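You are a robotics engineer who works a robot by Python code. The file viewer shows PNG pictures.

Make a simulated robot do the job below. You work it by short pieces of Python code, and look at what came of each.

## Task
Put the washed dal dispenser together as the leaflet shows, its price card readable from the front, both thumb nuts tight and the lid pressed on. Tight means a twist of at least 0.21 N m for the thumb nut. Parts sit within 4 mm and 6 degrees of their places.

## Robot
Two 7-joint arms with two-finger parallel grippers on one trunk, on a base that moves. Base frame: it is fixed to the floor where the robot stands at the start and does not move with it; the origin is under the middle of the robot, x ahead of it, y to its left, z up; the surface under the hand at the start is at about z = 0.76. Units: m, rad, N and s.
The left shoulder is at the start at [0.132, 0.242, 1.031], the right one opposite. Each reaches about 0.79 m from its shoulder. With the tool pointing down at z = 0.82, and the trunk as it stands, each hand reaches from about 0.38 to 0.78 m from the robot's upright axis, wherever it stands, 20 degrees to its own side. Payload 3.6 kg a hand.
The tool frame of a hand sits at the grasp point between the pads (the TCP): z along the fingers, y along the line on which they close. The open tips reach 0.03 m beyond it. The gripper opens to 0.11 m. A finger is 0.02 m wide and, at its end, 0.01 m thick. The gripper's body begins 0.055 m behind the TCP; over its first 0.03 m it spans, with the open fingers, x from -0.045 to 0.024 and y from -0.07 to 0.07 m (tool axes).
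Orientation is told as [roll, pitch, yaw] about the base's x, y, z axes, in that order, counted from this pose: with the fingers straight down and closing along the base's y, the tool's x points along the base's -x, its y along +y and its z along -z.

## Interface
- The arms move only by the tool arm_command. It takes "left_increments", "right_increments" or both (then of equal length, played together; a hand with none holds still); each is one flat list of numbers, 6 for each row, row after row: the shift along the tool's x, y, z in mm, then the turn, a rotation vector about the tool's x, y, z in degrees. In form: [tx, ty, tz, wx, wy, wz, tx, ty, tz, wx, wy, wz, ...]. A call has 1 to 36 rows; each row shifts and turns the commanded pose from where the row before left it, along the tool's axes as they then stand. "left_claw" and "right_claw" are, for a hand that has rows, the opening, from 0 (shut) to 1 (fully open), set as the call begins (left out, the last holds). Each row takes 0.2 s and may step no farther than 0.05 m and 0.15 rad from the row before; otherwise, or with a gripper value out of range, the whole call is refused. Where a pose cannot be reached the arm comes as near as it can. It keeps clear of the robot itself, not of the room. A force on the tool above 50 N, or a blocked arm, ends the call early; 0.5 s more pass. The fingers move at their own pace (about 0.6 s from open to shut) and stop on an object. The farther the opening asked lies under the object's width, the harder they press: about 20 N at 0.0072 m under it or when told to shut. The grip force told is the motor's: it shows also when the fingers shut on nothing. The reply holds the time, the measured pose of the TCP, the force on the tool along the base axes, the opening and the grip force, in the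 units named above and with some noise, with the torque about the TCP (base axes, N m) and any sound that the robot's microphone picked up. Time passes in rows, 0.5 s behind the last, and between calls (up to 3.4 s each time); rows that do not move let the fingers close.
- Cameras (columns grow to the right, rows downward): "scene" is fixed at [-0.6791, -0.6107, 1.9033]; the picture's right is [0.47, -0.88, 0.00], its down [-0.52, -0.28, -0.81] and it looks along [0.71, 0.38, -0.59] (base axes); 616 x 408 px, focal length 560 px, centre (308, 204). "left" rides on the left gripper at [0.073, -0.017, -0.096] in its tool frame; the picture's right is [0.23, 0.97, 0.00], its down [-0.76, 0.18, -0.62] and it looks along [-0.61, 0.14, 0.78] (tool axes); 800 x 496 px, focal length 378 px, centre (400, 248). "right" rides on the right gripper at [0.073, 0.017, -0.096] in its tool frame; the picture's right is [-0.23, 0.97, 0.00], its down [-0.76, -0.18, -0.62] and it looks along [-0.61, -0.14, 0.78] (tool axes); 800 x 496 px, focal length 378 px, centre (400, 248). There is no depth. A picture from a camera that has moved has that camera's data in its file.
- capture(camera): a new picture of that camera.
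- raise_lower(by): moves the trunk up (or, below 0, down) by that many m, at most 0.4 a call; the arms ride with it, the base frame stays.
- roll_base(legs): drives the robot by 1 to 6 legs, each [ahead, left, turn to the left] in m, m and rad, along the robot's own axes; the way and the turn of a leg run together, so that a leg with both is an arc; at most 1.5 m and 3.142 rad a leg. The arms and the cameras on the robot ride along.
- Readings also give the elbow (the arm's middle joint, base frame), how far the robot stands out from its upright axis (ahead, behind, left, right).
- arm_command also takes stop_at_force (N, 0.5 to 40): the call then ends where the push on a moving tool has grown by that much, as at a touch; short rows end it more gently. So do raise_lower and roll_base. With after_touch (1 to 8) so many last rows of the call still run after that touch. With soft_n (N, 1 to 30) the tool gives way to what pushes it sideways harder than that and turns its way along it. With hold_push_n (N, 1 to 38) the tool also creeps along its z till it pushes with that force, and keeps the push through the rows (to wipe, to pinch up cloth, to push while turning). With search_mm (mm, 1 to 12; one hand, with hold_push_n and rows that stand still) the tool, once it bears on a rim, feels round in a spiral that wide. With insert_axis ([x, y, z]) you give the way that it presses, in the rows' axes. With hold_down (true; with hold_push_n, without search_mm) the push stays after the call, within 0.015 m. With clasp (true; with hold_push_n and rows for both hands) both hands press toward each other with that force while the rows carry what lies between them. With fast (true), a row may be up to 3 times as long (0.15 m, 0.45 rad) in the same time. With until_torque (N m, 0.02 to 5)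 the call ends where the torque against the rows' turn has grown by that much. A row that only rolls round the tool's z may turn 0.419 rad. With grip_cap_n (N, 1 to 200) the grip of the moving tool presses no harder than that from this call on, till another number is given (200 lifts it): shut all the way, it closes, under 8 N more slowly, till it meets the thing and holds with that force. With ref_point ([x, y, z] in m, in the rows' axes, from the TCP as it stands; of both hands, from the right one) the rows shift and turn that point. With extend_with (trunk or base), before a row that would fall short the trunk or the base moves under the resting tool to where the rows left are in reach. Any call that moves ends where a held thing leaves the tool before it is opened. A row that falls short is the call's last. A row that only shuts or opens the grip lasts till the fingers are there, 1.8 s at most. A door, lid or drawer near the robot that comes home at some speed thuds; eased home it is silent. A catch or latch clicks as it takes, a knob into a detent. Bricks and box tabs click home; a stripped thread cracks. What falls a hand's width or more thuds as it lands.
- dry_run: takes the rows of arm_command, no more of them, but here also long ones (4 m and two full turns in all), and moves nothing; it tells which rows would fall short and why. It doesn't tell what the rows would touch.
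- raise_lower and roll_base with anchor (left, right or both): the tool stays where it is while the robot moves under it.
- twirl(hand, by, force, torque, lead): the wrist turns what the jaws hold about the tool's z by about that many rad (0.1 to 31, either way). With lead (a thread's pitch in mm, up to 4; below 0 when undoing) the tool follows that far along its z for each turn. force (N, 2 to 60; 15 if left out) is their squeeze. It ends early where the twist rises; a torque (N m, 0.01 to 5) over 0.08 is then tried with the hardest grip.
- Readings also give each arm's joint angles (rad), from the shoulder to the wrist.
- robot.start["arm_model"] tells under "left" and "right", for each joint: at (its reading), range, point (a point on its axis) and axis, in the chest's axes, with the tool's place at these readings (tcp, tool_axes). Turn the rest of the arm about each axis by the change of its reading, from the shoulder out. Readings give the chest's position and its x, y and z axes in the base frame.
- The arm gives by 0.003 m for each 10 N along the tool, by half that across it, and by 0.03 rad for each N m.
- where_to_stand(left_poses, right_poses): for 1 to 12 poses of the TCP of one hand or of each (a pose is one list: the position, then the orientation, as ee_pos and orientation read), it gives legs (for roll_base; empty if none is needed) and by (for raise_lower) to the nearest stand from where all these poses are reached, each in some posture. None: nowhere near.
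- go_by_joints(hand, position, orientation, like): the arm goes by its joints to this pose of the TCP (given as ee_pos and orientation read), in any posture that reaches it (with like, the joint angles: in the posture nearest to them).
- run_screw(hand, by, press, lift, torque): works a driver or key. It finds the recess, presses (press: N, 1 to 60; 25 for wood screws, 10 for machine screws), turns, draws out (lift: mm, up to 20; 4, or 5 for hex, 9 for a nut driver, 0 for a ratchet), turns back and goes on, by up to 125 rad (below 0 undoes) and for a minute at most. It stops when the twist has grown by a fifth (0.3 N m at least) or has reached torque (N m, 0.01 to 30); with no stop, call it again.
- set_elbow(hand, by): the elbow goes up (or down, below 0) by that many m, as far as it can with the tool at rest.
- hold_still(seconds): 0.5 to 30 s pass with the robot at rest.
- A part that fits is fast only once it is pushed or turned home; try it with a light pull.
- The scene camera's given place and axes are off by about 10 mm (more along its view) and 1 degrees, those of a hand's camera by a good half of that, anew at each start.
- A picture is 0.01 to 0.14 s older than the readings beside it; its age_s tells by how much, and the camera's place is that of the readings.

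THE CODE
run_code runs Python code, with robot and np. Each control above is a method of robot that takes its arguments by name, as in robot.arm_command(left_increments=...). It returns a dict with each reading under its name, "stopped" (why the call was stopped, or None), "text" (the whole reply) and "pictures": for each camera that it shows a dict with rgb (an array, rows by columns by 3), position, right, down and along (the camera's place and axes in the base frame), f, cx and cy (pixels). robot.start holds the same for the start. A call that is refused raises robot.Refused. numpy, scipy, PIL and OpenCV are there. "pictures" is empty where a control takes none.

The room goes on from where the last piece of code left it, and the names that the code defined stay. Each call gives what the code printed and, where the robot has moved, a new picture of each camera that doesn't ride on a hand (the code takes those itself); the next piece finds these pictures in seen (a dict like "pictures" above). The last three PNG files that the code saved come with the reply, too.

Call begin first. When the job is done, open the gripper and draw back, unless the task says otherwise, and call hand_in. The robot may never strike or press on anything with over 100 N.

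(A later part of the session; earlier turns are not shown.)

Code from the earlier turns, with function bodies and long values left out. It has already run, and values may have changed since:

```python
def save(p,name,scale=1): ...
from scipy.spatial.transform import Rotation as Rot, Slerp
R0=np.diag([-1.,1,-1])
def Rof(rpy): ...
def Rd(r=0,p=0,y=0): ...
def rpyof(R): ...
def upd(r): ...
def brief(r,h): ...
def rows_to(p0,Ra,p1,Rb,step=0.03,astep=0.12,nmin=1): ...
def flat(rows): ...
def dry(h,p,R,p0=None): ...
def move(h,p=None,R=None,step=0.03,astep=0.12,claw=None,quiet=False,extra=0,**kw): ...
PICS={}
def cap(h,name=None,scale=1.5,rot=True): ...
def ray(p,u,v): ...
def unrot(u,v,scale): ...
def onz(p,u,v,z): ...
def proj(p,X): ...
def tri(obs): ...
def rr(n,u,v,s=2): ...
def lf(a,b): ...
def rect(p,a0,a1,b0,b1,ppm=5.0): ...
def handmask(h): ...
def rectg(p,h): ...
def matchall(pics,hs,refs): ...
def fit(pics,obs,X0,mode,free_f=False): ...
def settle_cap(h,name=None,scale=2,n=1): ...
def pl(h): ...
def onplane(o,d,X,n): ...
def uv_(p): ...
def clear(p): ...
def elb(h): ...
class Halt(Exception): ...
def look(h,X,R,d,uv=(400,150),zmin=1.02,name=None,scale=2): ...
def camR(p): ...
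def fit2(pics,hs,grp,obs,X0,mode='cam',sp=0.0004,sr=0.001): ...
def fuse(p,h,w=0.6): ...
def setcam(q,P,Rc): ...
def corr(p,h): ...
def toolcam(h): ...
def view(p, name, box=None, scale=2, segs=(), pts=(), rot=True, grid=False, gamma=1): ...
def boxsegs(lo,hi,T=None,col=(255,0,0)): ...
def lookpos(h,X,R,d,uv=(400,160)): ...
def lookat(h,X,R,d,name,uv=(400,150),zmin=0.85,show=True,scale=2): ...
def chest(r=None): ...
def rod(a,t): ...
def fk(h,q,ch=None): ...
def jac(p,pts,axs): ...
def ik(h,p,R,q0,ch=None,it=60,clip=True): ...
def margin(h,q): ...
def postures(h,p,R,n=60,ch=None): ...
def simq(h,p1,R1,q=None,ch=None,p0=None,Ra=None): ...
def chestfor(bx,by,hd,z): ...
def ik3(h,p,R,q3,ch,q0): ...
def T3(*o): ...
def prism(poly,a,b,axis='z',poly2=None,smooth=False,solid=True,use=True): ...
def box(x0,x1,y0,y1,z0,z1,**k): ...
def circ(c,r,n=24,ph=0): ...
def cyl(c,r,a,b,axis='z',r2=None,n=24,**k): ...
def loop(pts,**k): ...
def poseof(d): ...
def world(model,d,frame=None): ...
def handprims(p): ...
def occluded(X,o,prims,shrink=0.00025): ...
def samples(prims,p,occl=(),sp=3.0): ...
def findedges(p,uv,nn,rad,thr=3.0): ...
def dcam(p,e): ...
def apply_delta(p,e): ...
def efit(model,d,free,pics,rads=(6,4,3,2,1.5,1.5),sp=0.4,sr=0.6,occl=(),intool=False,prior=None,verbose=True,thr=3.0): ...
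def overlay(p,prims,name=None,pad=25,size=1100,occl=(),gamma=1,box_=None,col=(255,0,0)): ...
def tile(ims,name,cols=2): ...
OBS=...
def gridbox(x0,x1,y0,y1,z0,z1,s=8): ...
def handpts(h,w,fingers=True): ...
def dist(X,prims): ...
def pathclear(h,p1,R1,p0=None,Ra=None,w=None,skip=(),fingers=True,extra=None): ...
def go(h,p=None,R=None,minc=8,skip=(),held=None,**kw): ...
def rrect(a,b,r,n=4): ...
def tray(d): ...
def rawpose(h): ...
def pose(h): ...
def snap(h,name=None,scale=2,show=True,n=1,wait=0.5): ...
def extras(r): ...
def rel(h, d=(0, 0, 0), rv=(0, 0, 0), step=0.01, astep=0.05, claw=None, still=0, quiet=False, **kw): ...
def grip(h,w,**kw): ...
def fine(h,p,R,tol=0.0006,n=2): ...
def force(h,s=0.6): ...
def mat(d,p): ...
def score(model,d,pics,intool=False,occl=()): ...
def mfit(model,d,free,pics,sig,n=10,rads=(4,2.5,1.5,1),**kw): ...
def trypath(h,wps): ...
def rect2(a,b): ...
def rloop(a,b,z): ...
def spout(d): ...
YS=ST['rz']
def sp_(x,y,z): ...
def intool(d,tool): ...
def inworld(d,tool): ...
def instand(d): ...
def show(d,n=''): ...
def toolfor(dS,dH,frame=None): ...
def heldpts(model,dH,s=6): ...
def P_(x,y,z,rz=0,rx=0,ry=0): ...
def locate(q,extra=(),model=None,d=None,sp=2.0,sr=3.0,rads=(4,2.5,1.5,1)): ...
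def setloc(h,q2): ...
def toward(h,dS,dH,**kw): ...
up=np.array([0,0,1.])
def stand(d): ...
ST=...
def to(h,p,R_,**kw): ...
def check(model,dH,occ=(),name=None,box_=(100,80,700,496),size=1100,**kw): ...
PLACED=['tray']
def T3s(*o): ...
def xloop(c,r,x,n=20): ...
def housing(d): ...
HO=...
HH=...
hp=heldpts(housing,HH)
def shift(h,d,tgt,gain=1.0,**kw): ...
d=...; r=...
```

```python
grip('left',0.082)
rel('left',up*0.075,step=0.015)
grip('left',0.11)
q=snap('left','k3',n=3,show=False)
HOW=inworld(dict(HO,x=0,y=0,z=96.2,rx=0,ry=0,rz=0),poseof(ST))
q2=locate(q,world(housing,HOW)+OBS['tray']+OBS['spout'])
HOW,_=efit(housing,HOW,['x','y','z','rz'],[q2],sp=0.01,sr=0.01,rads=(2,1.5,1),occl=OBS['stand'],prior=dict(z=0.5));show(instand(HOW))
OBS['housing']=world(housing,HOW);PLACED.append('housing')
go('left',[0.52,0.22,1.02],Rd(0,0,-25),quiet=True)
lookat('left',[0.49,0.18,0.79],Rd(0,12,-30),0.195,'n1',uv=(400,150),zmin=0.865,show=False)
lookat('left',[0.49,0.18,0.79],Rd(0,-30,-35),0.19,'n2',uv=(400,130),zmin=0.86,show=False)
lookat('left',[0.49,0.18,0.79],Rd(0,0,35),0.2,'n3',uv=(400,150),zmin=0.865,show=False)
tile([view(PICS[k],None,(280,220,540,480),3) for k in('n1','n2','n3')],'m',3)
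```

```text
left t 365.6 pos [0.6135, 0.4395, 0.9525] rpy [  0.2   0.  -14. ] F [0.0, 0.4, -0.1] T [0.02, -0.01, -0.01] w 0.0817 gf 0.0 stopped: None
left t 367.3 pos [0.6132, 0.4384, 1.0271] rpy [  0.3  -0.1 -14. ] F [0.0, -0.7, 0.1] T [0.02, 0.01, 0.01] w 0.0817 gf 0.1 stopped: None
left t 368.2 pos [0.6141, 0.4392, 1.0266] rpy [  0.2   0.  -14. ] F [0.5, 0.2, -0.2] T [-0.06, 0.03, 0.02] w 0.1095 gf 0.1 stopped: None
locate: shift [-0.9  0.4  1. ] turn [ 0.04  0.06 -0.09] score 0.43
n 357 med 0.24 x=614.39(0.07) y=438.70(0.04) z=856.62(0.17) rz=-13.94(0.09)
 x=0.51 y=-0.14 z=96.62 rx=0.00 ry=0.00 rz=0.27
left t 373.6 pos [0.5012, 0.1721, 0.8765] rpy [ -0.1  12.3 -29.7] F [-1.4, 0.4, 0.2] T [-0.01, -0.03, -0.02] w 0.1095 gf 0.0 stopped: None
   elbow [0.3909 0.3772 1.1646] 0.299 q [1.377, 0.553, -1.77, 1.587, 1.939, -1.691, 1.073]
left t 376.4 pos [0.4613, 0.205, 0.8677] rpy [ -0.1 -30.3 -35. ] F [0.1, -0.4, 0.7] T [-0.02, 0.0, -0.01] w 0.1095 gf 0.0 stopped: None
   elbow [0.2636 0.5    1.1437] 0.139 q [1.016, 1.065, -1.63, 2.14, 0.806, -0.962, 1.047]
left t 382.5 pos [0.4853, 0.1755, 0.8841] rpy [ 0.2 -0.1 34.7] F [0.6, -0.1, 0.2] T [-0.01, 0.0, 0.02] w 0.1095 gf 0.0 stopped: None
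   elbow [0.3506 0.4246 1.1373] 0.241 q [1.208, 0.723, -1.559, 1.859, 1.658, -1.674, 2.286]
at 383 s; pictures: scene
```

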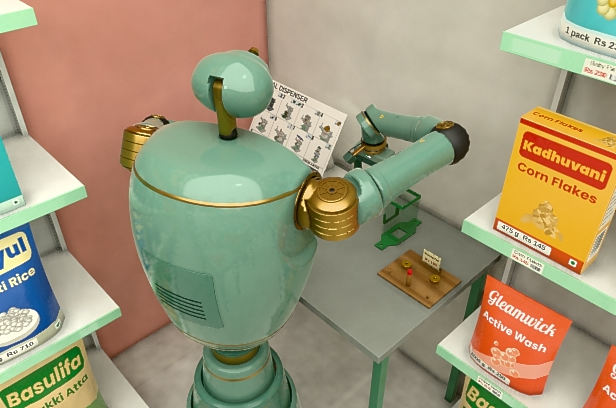

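View /workdir/runs/start0/m.png

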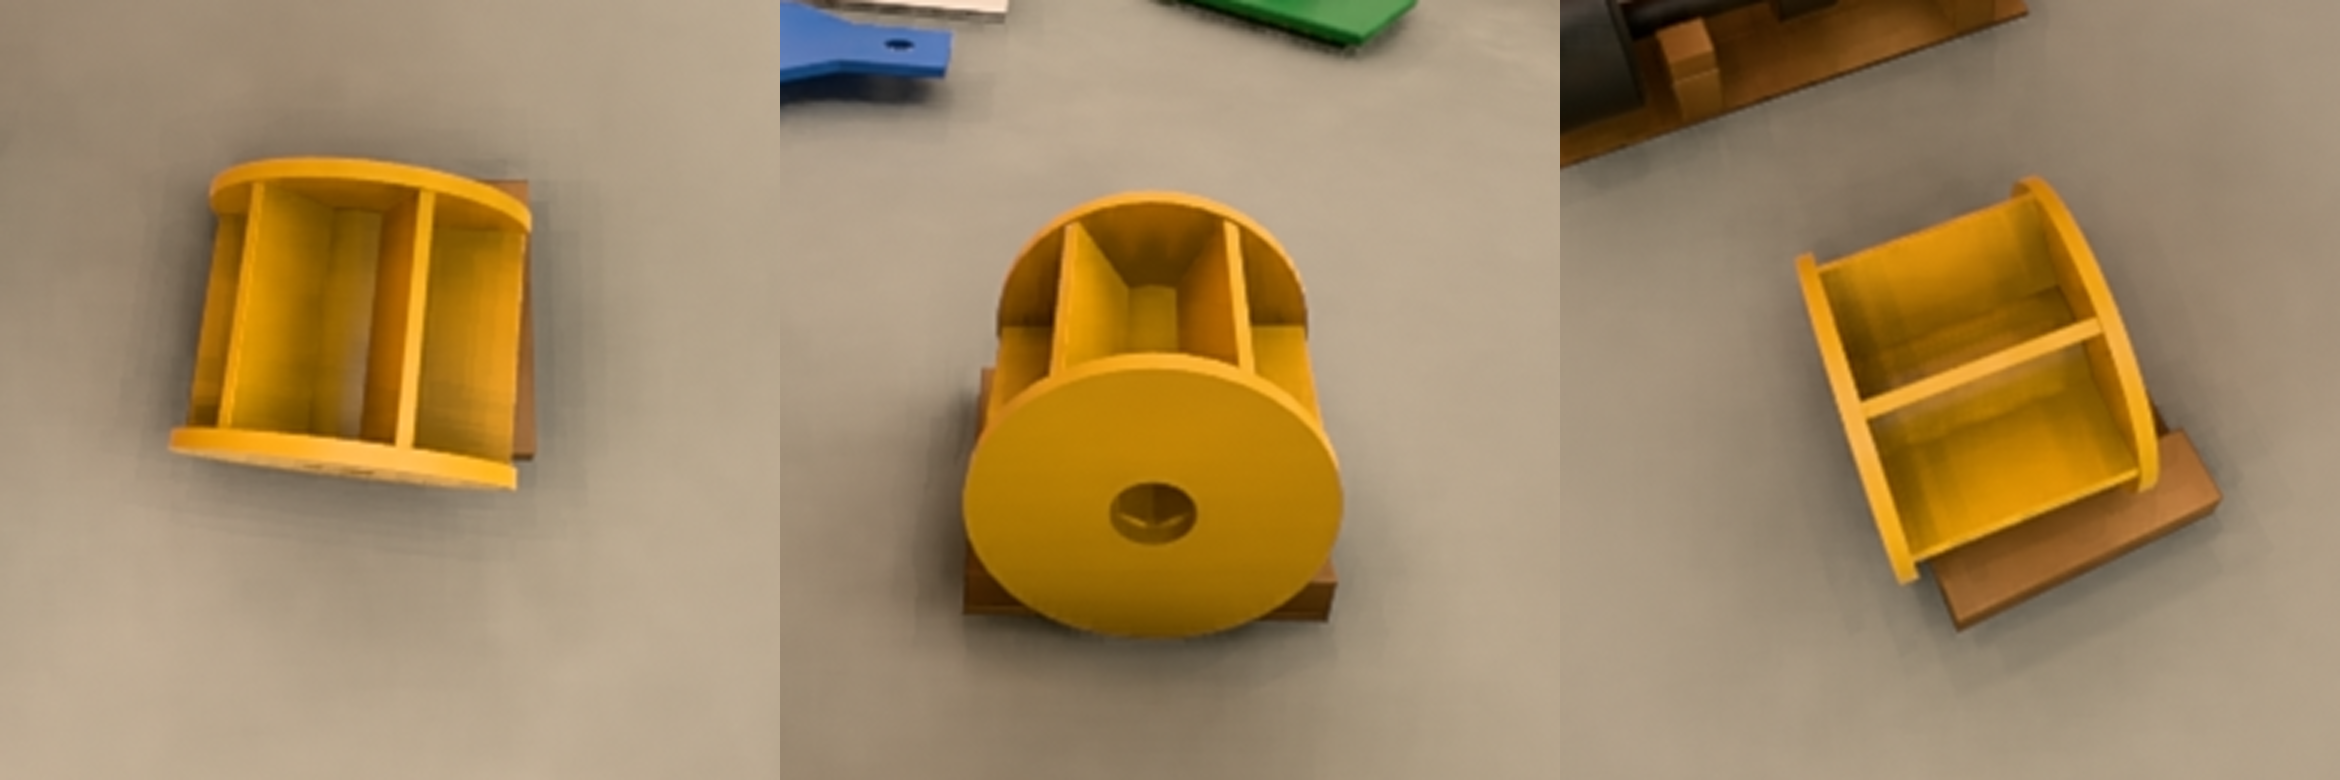

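```python
def rotor(d):
    g=type('g',(),d);o=[cyl((0,0),g.r,-g.l,-g.l+g.t,'x',n=36),cyl((0,0),g.r,g.l-g.t,g.l,'x',n=36),cyl((0,0),g.hr,-g.l+g.t,g.l-g.t,'x',use=False),xloop((0,0),g.br,-g.l)]
    for k in range(6):
        a=k*np.pi/3;M=np.array([[np.cos(a),-np.sin(a)],[np.sin(a),np.cos(a)]])
        o.append(prism(np.array([(-g.vt,g.hr-1),(g.vt,g.hr-1),(g.vt,g.vr),(-g.vt,g.vr)])@M.T,-g.l+g.t,g.l-g.t,'x'))
    return o
f=T3(('e2',810,804),('e1',1052,755),('e3',966,745));v0=T3(('e2',830,682),('e1',1080,698),('e3',984,718));v1=T3(('e2',835,607),('e1',1067,560),('e3',987,569));print(f,v0,v1)
ax=v1[0]-v0[0];L_=np.linalg.norm(ax);ax/=L_;c=f[0]+ax*(L_/2+0.003)
RO=dict(x=c[0]*1000,y=c[1]*1000,z=c[2]*1000,rx=0,ry=0,rz=np.degrees(np.arctan2(ax[1],ax[0])),r=27.5,l=L_*500+3,t=3,hr=9,br=6.3,vt=1.2,vr=26.5);print(RO)
RO,pp=mfit(rotor,RO,[k for k in RO if k not in('hr','ry')],[PICS[k] for k in('e1','e2','e3')],dict(r=0.7,l=0.5,rz=1),n=4,prior={k:1.5 for k in RO})
ims=[overlay(p,world(rotor,RO),size=500) for p in pp]
def n_(k,u,v,i): return (k,280+(u-780*i)/3,220+v/3,1)
f=T3(n_('n2',1153,513,1),n_('n1',335,467,0));v0=T3(n_('n1',405,448,0),n_('n2',1246,373,1),n_('n3',1865,410,2));v1=T3(n_('n1',427,192,0),n_('n2',1230,222,1),n_('n3',2098,325,2));print(f,v0,v1)
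ax=v1[0]-v0[0];ax/=np.linalg.norm(ax);c=f[0]+ax*RO['l']/1000
RO0=dict(RO);RO.update(x=c[0]*1000,y=c[1]*1000,z=c[2]*1000,rz=np.degrees(np.arctan2(ax[1],ax[0])),ry=-np.degrees(np.arcsin(ax[2])),rx=30);show(RO)
RO,pp=mfit(rotor,RO,['x','y','z','rx','ry','rz'],[PICS[k] for k in('n1','n2','n3','j1')],dict(x=1,y=1,z=1,rx=3,ry=1,rz=1),n=5)
tile(ims+[overlay(p,world(rotor,RO),size=500) for p in pp[:3]],'m',3)
```

```text
(array([0.4847, 0.1789, 0.7941]), array([0.4, 0.9, 0.7])) (array([0.4879, 0.1778, 0.8212]), array([0.5, 0.8, 0.6])) (array([0.5225, 0.1659, 0.8209]), array([0.3, 0.6, 0.5]))
{'x': np.float64(504.80893157750415), 'y': np.float64(171.94416351528952), 'z': np.float64(793.9670162073896), 'rx': 0, 'ry': 0, 'rz': np.float64(-18.942924940441653), 'r': 27.5, 'l': np.float64(21.287772195832044), 't': 3, 'hr': 9, 'br': 6.3, 'vt': 1.2, 'vr': 26.5}
score 0.70 x=505.07 y=171.78 z=793.95 rx=0.20 rz=-18.96 r=27.75 l=21.80 t=3.09 br=6.45 vt=1.24 vr=26.71
(array([0.4766, 0.1853, 0.7882]), array([0.6, 0.6])) (array([0.4732, 0.1749, 0.8133]), array([0.5, 0.3, 0.4])) (array([0.5075, 0.1602, 0.8167]), array([0.2, 0.1, 0.2]))
 x=496.54 y=176.78 z=790.15 rx=30.00 ry=-5.09 rz=-23.16
score 0.73 x=495.82 y=176.04 z=791.82 rx=22.50 ry=-5.23 rz=-23.17
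at 383 s; pictures: m.png
```

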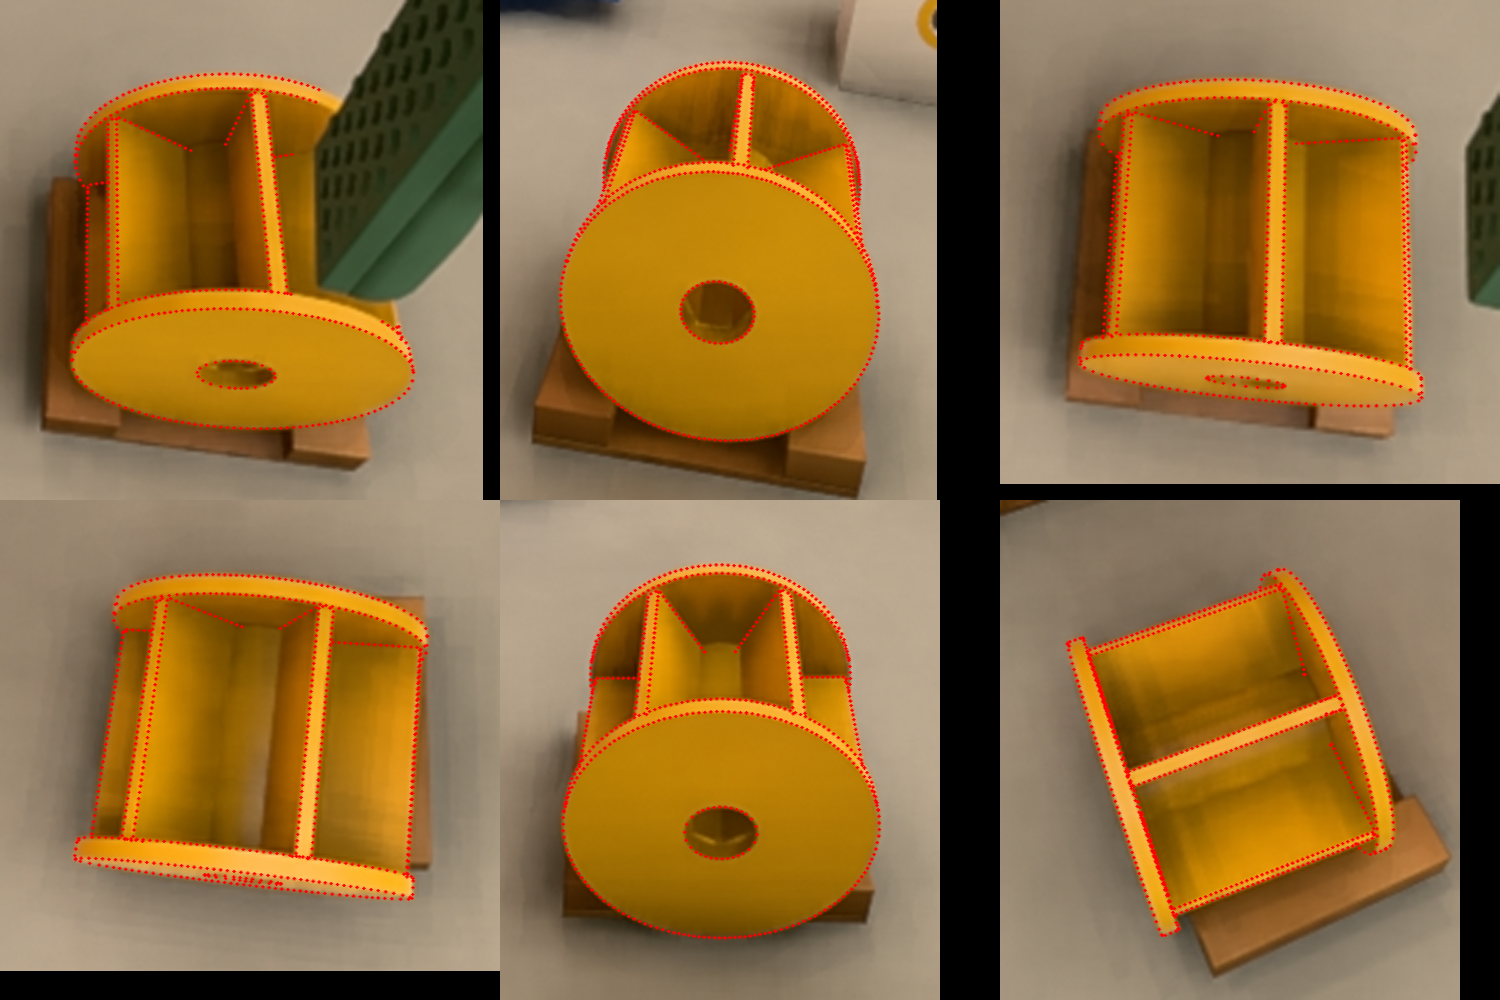

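```python
OBS['rotor']=world(rotor,RO)
Rr=poseof(RO)[1];Rg=Rr@R0;pg=mat(RO,(0,0,44));uz=Rr[:,2]
print(np.degrees(rpyof(Rg)),dry('left',pg+uz*0.04,Rg));trypath('left',[(pg+uz*0.04,Rg),(pg,Rg)])
go('left',pg+uz*0.05+[0,0,0.01],Rd(10,-3,-20),quiet=True)
go('left',pg+uz*0.03,Rg,claw=0.013/0.11)
for i in range(3):
    q=snap('left',n=2);q2=locate(q,model=rotor,d=RO,sp=1.5,sr=1.5,rads=(5,3,1.5,1));setloc('left',q2)
    e=Rr.T@(pg+uz*0.022-q2['tool'][0])*1000;print(e,np.degrees(Rot.from_matrix(Rg@q2['tool'][1].T).as_rotvec()))
    if np.abs(e).max()<0.8: break
    rel('left',Rr@e/1000,step=0.004,quiet=True,still=1)
overlay(q2,world(rotor,RO),'m',size=800,pad=60)
print(pathclear('left',pg,Rg))
```

```text
[ 22.4976  -5.233  -23.1726] every row is in reach
[0.477 0.149 0.869] ok True min clear 0.247 margin 0.63 elbow [0.387 0.362 1.128] [ 1.26  0.49 -1.78  1.88  1.5  -2.    1.8 ]
[0.486 0.162 0.832] ok True min clear 0.282 margin 0.68 elbow [0.377 0.364 1.109] [ 1.18  0.49 -1.78  1.78  1.37 -1.89  1.68]
left t 386.7 pos [0.478, 0.1524, 0.8605] rpy [ 22.3  -5.3 -22.9] F [-0.2, 0.5, 0.5] T [0.0, 0.02, -0.02] w 0.0126 gf 0.0 stopped: None
   elbow [0.3824 0.3655 1.1209] 0.288 q [1.234, 0.496, -1.77, 1.864, 1.466, -1.984, 1.775]
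locate: shift [-0.   0.9  0.2] turn [0.01 0.03 0.05] score 0.71
[ 0.5661 -0.1954 -9.3738] [ 0.2728 -0.0464 -0.205 ]
locate: shift [-0.1 -0.8  0.6] turn [ 0.03  0.04 -0.  ] score 0.68
[-0.3456  0.5619  0.1135] [ 0.2762 -0.0538 -0.2774]
{'stand': (152.0, [24.0, 70.0, -55.0]), 'table': (37.6, [10.0, -16.0, 30.0]), 'leaflet': (234.8, [-10.0, -16.0, 30.0]), 'hopper': (216.3, [-45.0, -12.0, -55.0]), 'rotor': (2.7, [-5.0, -16.0, 30.0]), 'shaft': (74.1, [10.0, 16.0, 30.0]), 'tray': (223.1, [24.0, 70.0, -55.0]), 'spout': (199.4, [24.0, 70.0, -55.0]), 'housing': (208.5, [24.0, 70.0, -55.0])}
at 389 s; pictures: scene, m.png
```

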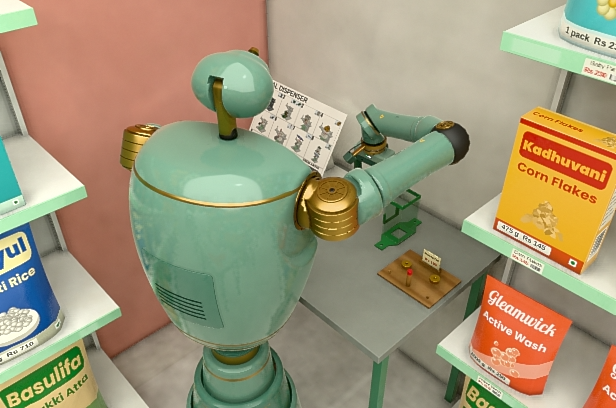

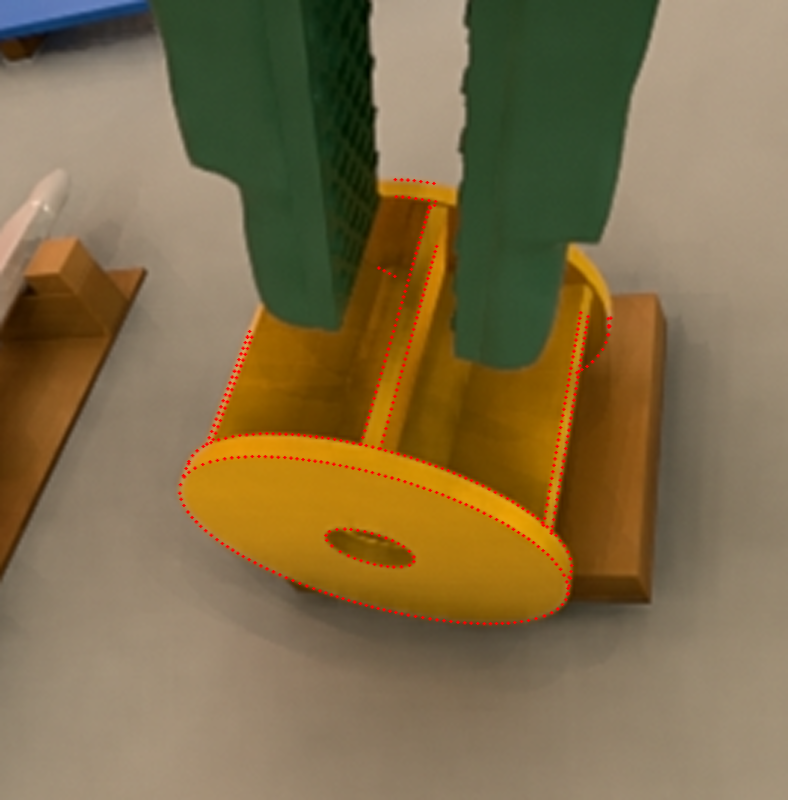

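```python
r=rel('left',-uz*0.0215,step=0.003,stop_at_force=2.5);assert not r['stopped']
q=snap('left',n=2);q2=locate(q,model=rotor,d=RO,sp=1.5,sr=1.5);RH=intool(RO,q2['tool']);show(RH)
r=grip('left',0.0);del OBS['rotor']
r=rel('left',(0,0,0.04),step=0.008)
q=snap('left',n=3)
RH.update(y=0,rx=180,rz=180)
RH,_=mfit(rotor,RH,['x','y','z','rx','ry','rz'],[q],dict(x=0.7,z=0.7,ry=0.7),n=5,intool=True,prior=dict(x=1,y=0.5,z=1,ry=1.5,rz=0.5,rx=0.5))
overlay(q,world(rotor,RH,q['tool']),'m',size=700)
```

```text
left t 390.6 pos [0.4847, 0.1626, 0.831] rpy [ 22.2  -5.3 -22.9] F [0.3, -0.6, -0.2] T [-0.01, -0.02, 0.01] w 0.0126 gf 0.0 stopped: None
locate: shift [0.3 0.  0.7] turn [0.03 0.04 0.05] score 0.68
 x=-0.24 y=0.67 z=44.48 rx=-179.77 ry=0.02 rz=-179.75
left t 392.1 pos [0.4855, 0.1627, 0.832] rpy [ 22.4  -5.3 -23. ] F [0.1, 1.2, 0.6] T [0.05, -0.09, 0.01] w 0.0015 gf 20.2 stopped: None
left t 393.7 pos [0.4852, 0.1618, 0.8731] rpy [ 22.2  -5.2 -23. ] F [-0.4, 0.4, -0.6] T [0.0, 0.02, 0.0] w 0.0012 gf 20.0 stopped: None
score 0.74 x=-0.06 y=-0.43 z=44.47 rx=180.02 ry=-0.03 rz=179.94
at 394 s; pictures: scene, m.png
```

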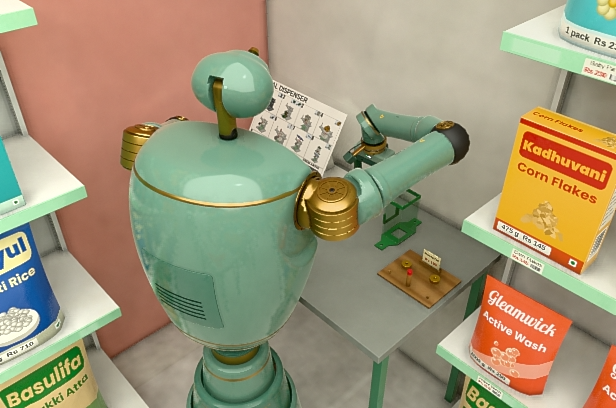

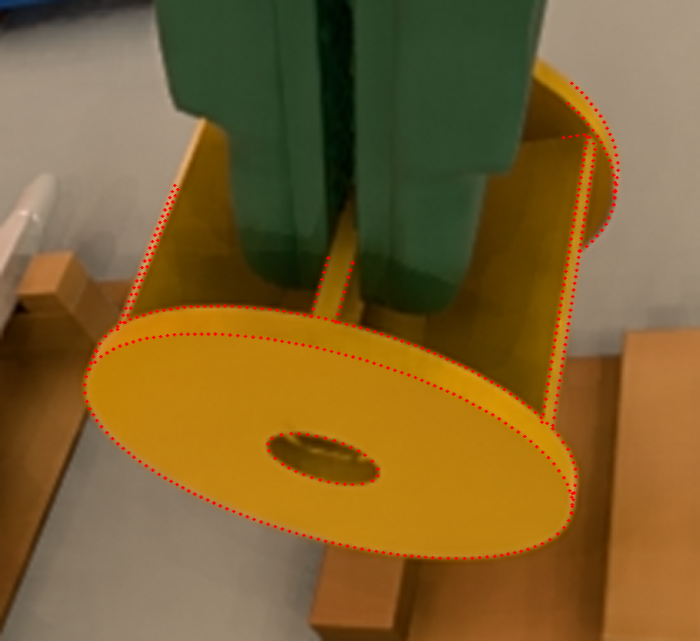

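```python
hp=heldpts(rotor,RH)
go('left',[0.52,0.2,1.0],Rd(0,0,YS),held=hp,quiet=True)
go('left',[0.56,0.28,1.05],held=hp,quiet=True)
go('left',*toolfor(P_(0,0,245),RH),held=hp)
go('left',*toolfor(P_(0.4,0,210),RH),held=hp)
def check2(model,dH,ref,dref,name=None,box_=(150,150,650,496),size=1100):
    # camera located on the stand and on the placed part ref
    q=snap('left',n=2);both=lambda d:stand(ST)+[dict(p_,V=p_['V']*1000) for p_ in world(ref,instand(dref))]
    held=world(model,dH,q['tool']);q2=locate(q,held+OBS['tray']+OBS['spout'],model=both,d=ST,sp=1,sr=2)
    d=instand(inworld(dH,q2['tool']));show(d,'seen');setloc('left',q2)
    if name: overlay(q2,world(both,ST)+world(model,dH,q2['tool']),name,size=size,box_=box_)
    return d,q2
d,q2=check2(rotor,RH,housing,HOW)
for i in range(4):
    shift('left',d,(0.5,-0.1,203),0.85);d,q2=check2(rotor,RH,housing,HOW,name='m')
    if max(abs(d['x']-0.5),abs(d['y']+0.1))<0.45: break
```

```text
left t 399.2 pos [0.616, 0.44, 1.0472] rpy [ -0.2  -0.5 -14.2] F [-0.4, -0.8, -0.8] T [0.02, 0.03, -0.01] w 0.0012 gf 19.6 stopped: None
   elbow [0.3271 0.4767 1.2218] 0.235 q [1.499, 0.951, -1.318, 1.197, 2.101, -2.002, 0.648]
left t 400.1 pos [0.6145, 0.4394, 1.0142] rpy [  0.4  -0.1 -14.3] F [0.2, -0.2, 0.6] T [-0.01, -0.02, 0.0] w 0.0012 gf 19.9 stopped: None
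   elbow [0.3274 0.4784 1.2074] 0.227 q [1.431, 0.944, -1.314, 1.194, 2.032, -1.918, 0.607]
locate: shift [-0.6  1.   0.1] turn [-0.01  0.01 -0.02] score 0.51
seen x=0.55 y=0.11 z=210.72 rx=0.42 ry=-0.13 rz=0.06
locate: shift [-0.1 -0.6  0.5] turn [-0.04  0.   -0.08] score 0.48
seen x=0.50 y=-1.00 z=203.79 rx=0.40 ry=-0.09 rz=0.05
locate: shift [-0.1 -0.6  0.5] turn [-0.04  0.03 -0.04] score 0.49
seen x=0.47 y=-0.92 z=203.83 rx=0.39 ry=-0.11 rz=0.04
locate: shift [ 0.1 -0.6  0.9] turn [-0.04 -0.04 -0.03] score 0.49
seen x=0.30 y=0.05 z=202.04 rx=0.40 ry=-0.11 rz=0.04
at 404 s; pictures: scene, m.png
```

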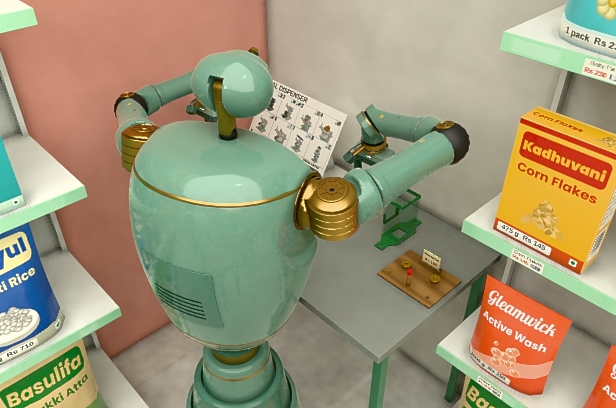

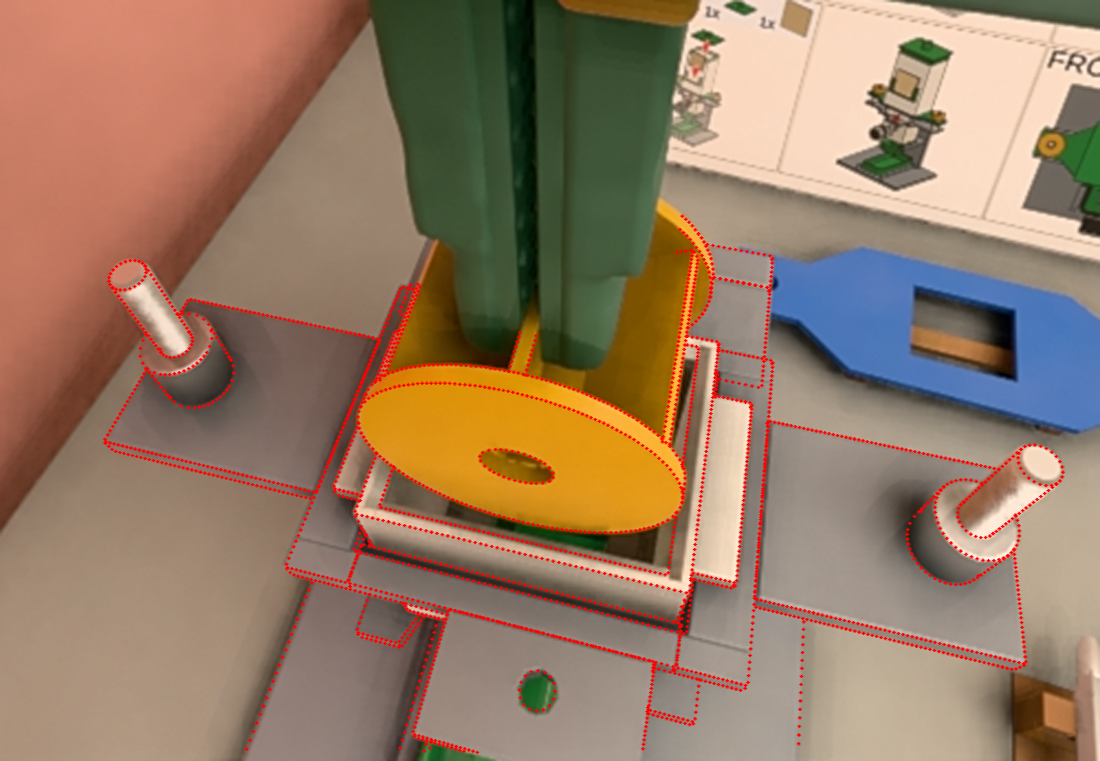

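```python
r=rel('left',-up*0.035,step=0.003,stop_at_force=3);d,q2=check2(rotor,RH,housing,HOW);assert not r['stopped']
shift('left',d,(0.5,-0.1,None),0.7)
r=rel('left',-up*0.033,step=0.003,stop_at_force=3);d,q2=check2(rotor,RH,housing,HOW);assert not r['stopped']
r=rel('left',-up*0.010,step=0.001,stop_at_force=2.5);d,q2=check2(rotor,RH,housing,HOW,name='m')
```

```text
left t 407.0 pos [0.6145, 0.4382, 0.9729] rpy [  0.4  -0.1 -14.3] F [0.0, 0.7, -0.7] T [-0.02, 0.01, -0.04] w 0.0012 gf 20.0 stopped: None
locate: shift [ 0.1  0.8 -0.5] turn [-0.02  0.07 -0.02] score 0.45
seen x=-0.09 y=-0.15 z=167.49 rx=0.37 ry=-0.12 rz=0.06
left t 410.7 pos [0.6149, 0.4388, 0.9393] rpy [  0.4  -0.1 -14.2] F [-0.2, 0.3, 0.0] T [-0.02, 0.01, 0.0] w 0.0012 gf 19.9 stopped: None
locate: shift [-0.3  0.7 -0. ] turn [-0.01  0.02  0.02] score 0.43
seen x=0.33 y=0.14 z=135.06 rx=0.40 ry=-0.06 rz=0.11
left t 413.6 pos [0.6144, 0.4385, 0.933] rpy [  0.4  -0.1 -14.3] F [-0.3, -0.6, -0.4] T [-0.02, 0.03, 0.0] w 0.0012 gf 20.5 stopped: stopped in row 9 (left hand): the force on the tool changed by as much as was asked; the commanded pose now lies on the row's line, as far along as the tool got
   | stopped in row 9 (left hand): the force on the tool changed by as much as was asked; the commanded pose now lies on the row's line, as far along as the tool got
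locate: shift [-0.   0.8 -0.3] turn [-0.01  0.04  0.05] score 0.42
seen x=0.39 y=-0.32 z=129.16 rx=0.43 ry=-0.09 rz=0.09
at 414 s; pictures: scene, m.png
```

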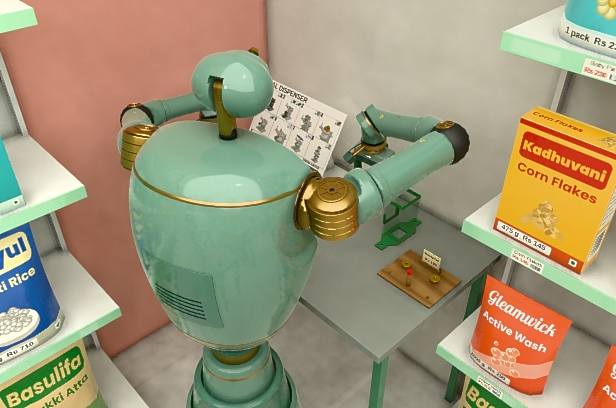

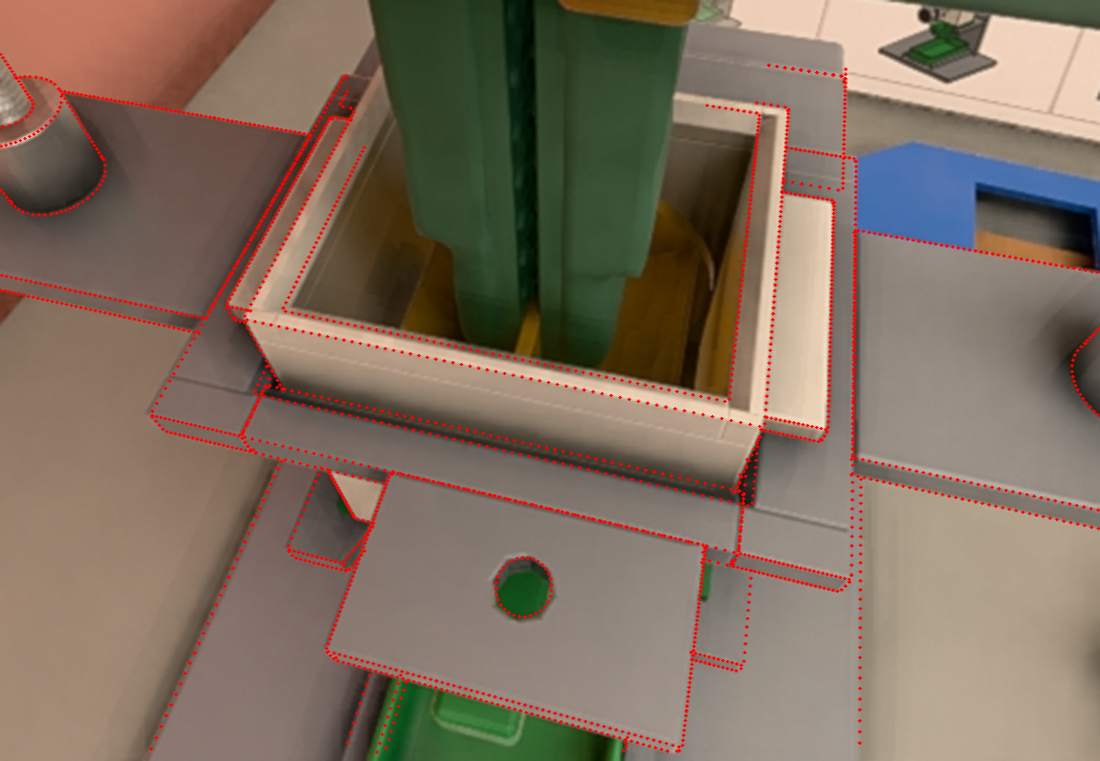

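```python
rel('left',-up*0.0005,quiet=True)
grip('left',0.010)
r=rel('left',up*0.055,step=0.005,stop_at_force=3)
rel('left',up*0.03,claw=1,still=2)
go('left',sp_(15,0,262),Rd(0,22,YS))
q=snap('left','o1',n=3,show=False)
ROW=inworld(dict(RO,x=0.4,y=-0.2,z=128,rx=0,ry=0,rz=0),poseof(ST))
def hollow(d):
    g=type('g',(),d);return [box(-g.a,-g.ia+1.5,-g.b,g.b,0,g.h),box(g.ia-1.5,g.a,-g.b,g.b,0,g.h),box(-g.a,g.a,g.ib,g.b,0,g.h),box(-g.a,g.a,-g.b,-g.ib,0,g.h)]
both=lambda d:stand(ST)+[dict(p_,V=p_['V']*1000) for p_ in world(housing,instand(HOW))]
q2=locate(q,OBS['tray']+OBS['spout'],model=both,d=ST,sp=1,sr=2)
ROW,_=efit(rotor,ROW,['x','y','z','rx','rz'],[q2],sp=0.01,sr=0.01,rads=(3,2,1.5,1),occl=world(hollow,HOW),prior=dict(z=0.7),thr=1.5);show(instand(ROW))
overlay(q2,world(rotor,ROW),'m',size=800,occl=world(hollow,HOW),pad=45,gamma=0.7)
```

```text
left t 415.5 pos [0.6142, 0.4391, 0.9335] rpy [  0.2   0.2 -14.2] F [-0.5, -0.2, 0.0] T [-0.01, -0.02, 0.02] w 0.0104 gf 0.2 stopped: None
left t 418.3 pos [0.6141, 0.4396, 0.989] rpy [  0.2   0.2 -14.1] F [0.3, 0.1, 0.1] T [0.01, -0.01, -0.02] w 0.0104 gf 0.1 stopped: None
left t 419.4 pos [0.6132, 0.4386, 1.0168] rpy [  0.    0.2 -14.3] F [-0.2, 0.8, 0.2] T [0.0, 0.0, 0.04] w 0.1094 gf 0.0 stopped: None
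left t 421.0 pos [0.6299, 0.4353, 1.0219] rpy [  0.5  21.7 -14. ] F [0.0, -0.3, 0.4] T [-0.02, -0.04, 0.0] w 0.1094 gf 0.0 stopped: None
   elbow [0.4158 0.3506 1.2229] 0.347 q [1.557, 0.45, -1.412, 0.318, 2.169, -2.361, 0.487]
locate: shift [-0.3  1.   0.2] turn [-0.05 -0.02  0.05] score 0.49
n 325 med 0.26 x=614.48(0.06) y=438.25(0.15) z=889.13(0.45) rx=-0.43(0.40) rz=-14.06(0.17)
 x=0.71 y=-0.55 z=129.13 rx=-0.43 ry=0.00 rz=0.15
at 421 s; pictures: scene, m.png
```

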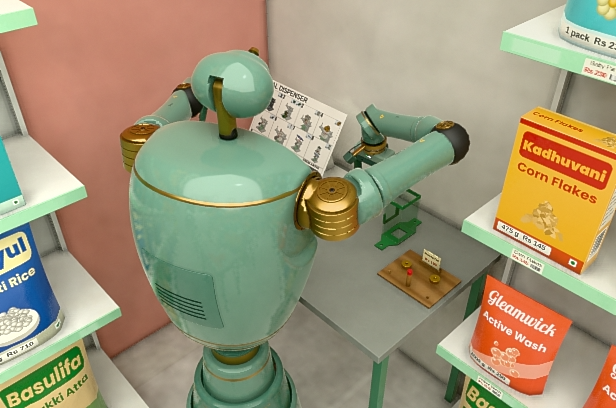

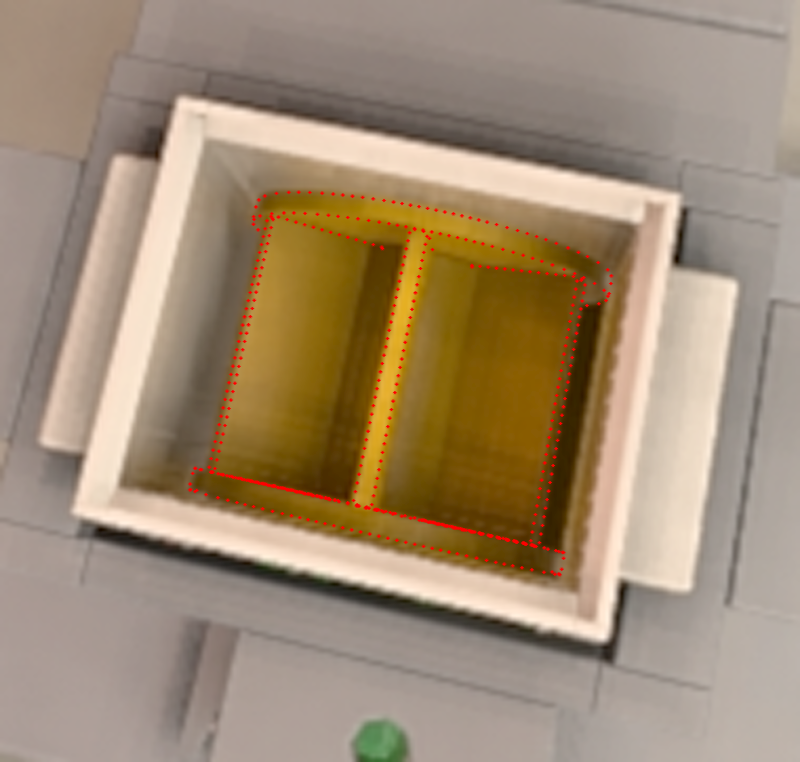

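```python
OBS['rotor']=world(rotor,ROW)
OBS['cradle']=world(lambda d:[box(-30,30,-30,30,0,12)],dict(x=505,y=172,z=760,rz=-19))
go('left',[0.53,0.27,1.02],Rd(0,5,-20),quiet=True)
go('left',[0.50,0.26,0.90],Rd(0,5,-20),quiet=True)
lookat('left',[0.54,0.277,0.79],Rd(0,5,-20),0.19,'p1',uv=(400,190),zmin=0.84,show=False)
go('left',[0.51,0.22,0.88],Rd(0,0,10),quiet=True)
lookat('left',[0.545,0.275,0.79],Rd(0,-10,50),0.18,'p2',uv=(400,150),zmin=0.84,show=False)
tile([view(PICS[k],None,(230,170,570,496),2.8) for k in('p1','p2')],'m',2)
```

```text
left t 426.0 pos [0.5277, 0.2788, 0.8674] rpy [  0.3   4.6 -19.7] F [0.6, 0.6, -0.2] T [-0.03, -0.01, -0.02] w 0.1094 gf 0.0 stopped: None
   elbow [0.3225 0.4498 1.1262] 0.205 q [1.084, 0.82, -1.347, 1.595, 1.738, -1.74, 0.958]
left t 430.1 pos [0.538, 0.2669, 0.8626] rpy [-0.1 -9.7 50.1] F [0.6, 0.4, 0.7] T [0.05, -0.01, 0.02] w 0.1094 gf 0.1 stopped: None
   elbow [0.3226 0.4484 1.1209] 0.205 q [1.077, 0.81, -1.398, 1.702, 1.477, -1.681, 2.32]
at 431 s; pictures: scene, m.png
```

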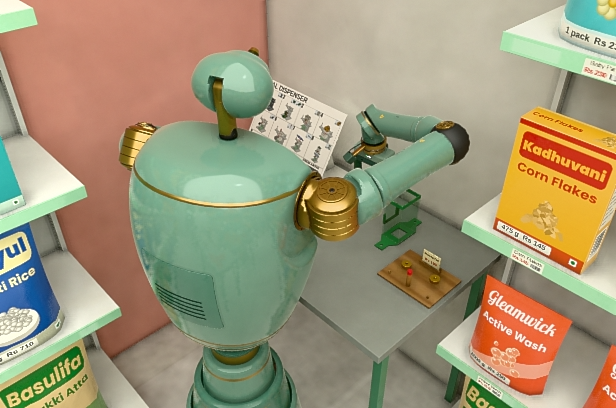

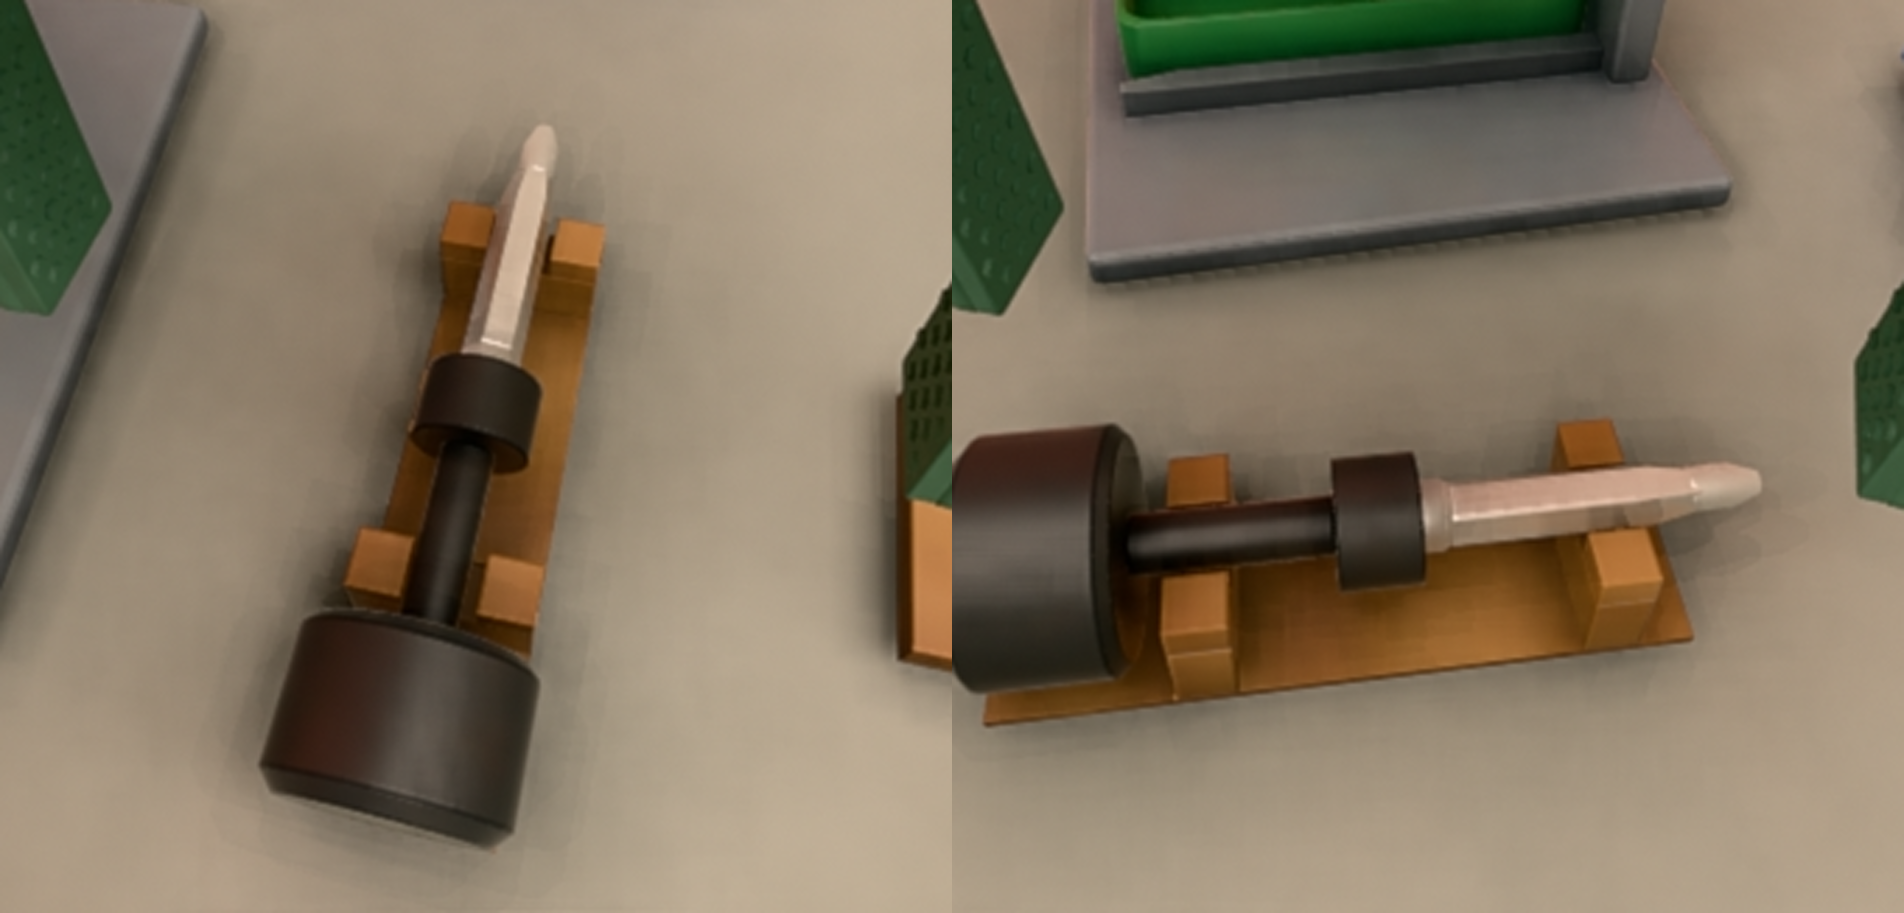

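```python
def p_(k,u,v,i): return (k,230+(u-952*i)/2.8,170+v/2.8,1)
tip=T3(p_('p1',544,128,0),p_('p2',1758,480,1),('e2',492,602));nk=T3(p_('p1',465,452,0),p_('p2',1337,525,1));print(tip,nk)
ax=tip[0]-nk[0];ax[2]=0;Lt=np.linalg.norm(ax);ax/=Lt;print(Lt)
def shaft(d):
    g=type('g',(),d);hx=lambda r:circ((0,0),r,6)
    return [cyl((0,0),g.kr,g.k0,g.k1,'x',n=32),cyl((0,0),g.kr2,g.kb,g.k0,'x',r2=g.kr,n=32),cyl((0,0),g.nr,g.k1,g.c0,'x'),cyl((0,0),g.cr,g.c0,0,'x'),cyl((0,0),g.jr,0,g.j1,'x'),
      prism(hx(g.hr),g.j1,g.h1,'x'),prism(hx(g.hr),g.h1,g.h2,'x',poly2=hx(g.tr)),cyl((0,0),g.tr,g.h2,g.t1,'x'),cyl((0,0),g.tr,g.t1,g.t2,'x',r2=g.tr2)]
c=tip[0]-ax*(Lt-0.013)
SF=dict(x=c[0]*1000,y=c[1]*1000,z=c[2]*1000,rx=0,ry=0,rz=np.degrees(np.arctan2(ax[1],ax[0])),kr=20,k0=-71,k1=-49,kr2=17,kb=-74,nr=5,c0=-13,cr=10,jr=5.8,j1=5,hr=5.5,h1=38,h2=47,tr=3.6,t1=53,t2=Lt*1000-13,tr2=2)
ks=('p1','p2','e4','n2','j1')
tile([overlay(PICS[k],world(shaft,SF),size=800) for k in ks[:2]],'m',2)
```

```text
(array([0.603 , 0.2557, 0.7818]), array([0.3, 0.5, 0.6])) (array([0.5323, 0.2808, 0.7803]), array([0., 0.]))
0.07507637269334962
at 431 s; pictures: m.png
```

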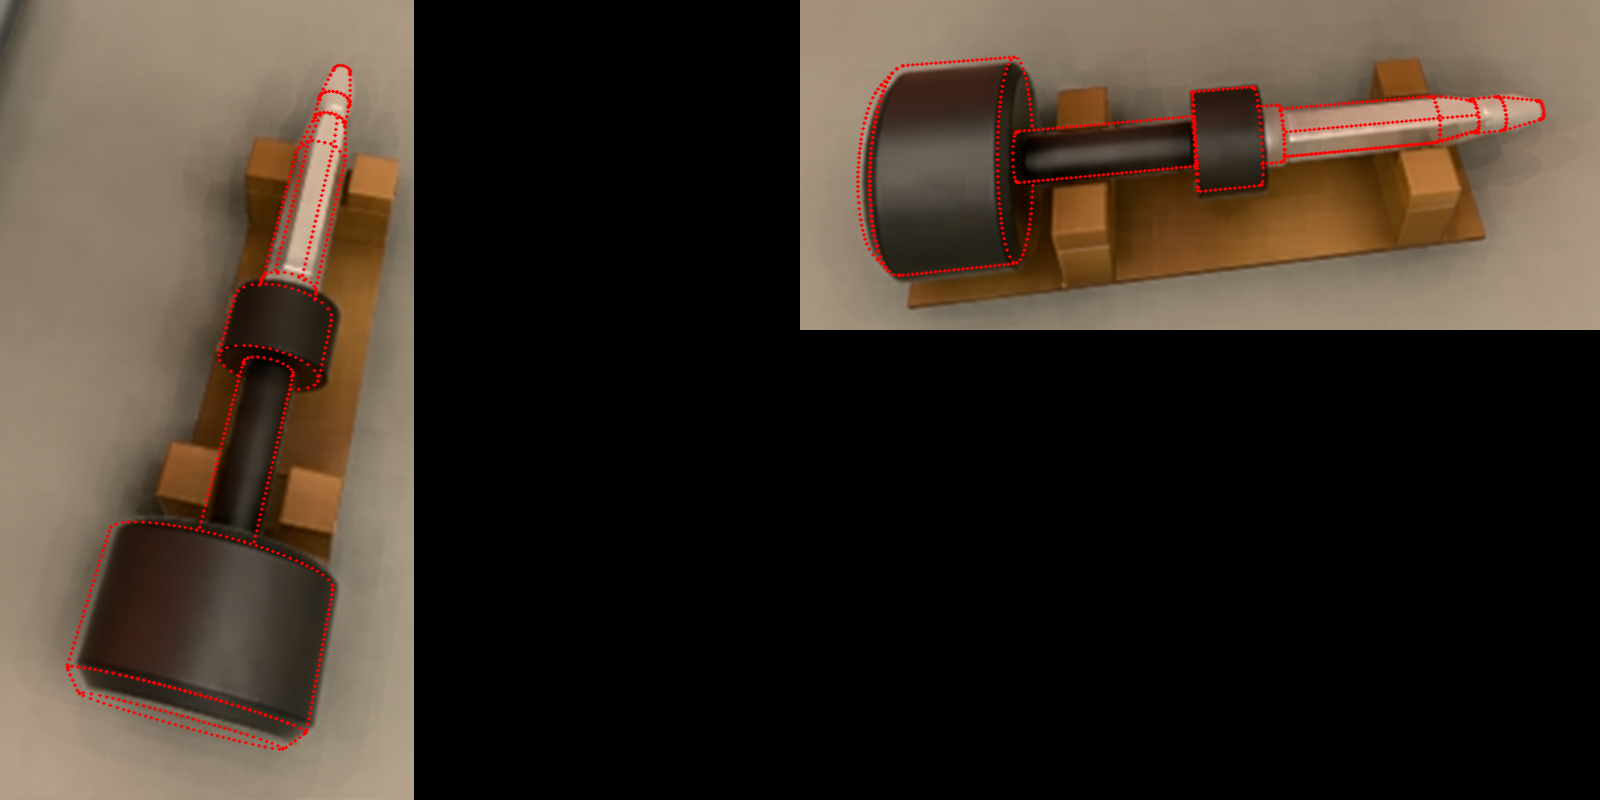

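```python
shaft0=shaft
def shaft(d):
    o=shaft0(d);g=type('g',(),d);o.append(cyl((0,0),g.kr,g.k1,g.k1+2,'x',r2=g.kr2+0.3,n=32));return o
SF.update(k0=-70,kb=-72.5,k1=-50,y=SF['y']-0.7,z=SF['z']-0.5,cr=10.5,c0=-12.5)
SF,pp=mfit(shaft,SF,[k for k in SF],[PICS[k] for k in ks],dict(x=0.5,y=0.5,z=0.5,rz=0.4),n=3,rads=(3,2,1.5,1),prior=dict({k:1.2 for k in SF},rx=3))
tile([overlay(p,world(shaft,SF),size=800) for p in pp[:2]],'m',2)
OBS['shaft']=world(shaft,SF)+world(lambda d:[box(-62,42,-16,16,0,3),box(-44,-34,-16,16,0,24),box(27,37,-16,16,0,24)],dict(SF,z=761,rx=0,ry=0))
```

```text
score 0.52 x=544.41 y=275.45 z=782.73 rx=11.71 ry=-0.48 rz=-19.26 kr=19.68 k0=-70.07 k1=-49.85 kr2=17.06 kb=-73.27 nr=4.55 c0=-13.90 cr=10.64 jr=5.73 j1=5.21 hr=5.73 h1=37.36 h2=47.93 tr=3.92 t1=53.20 t2=60.02 tr2=2.10
at 431 s; pictures: m.png
```

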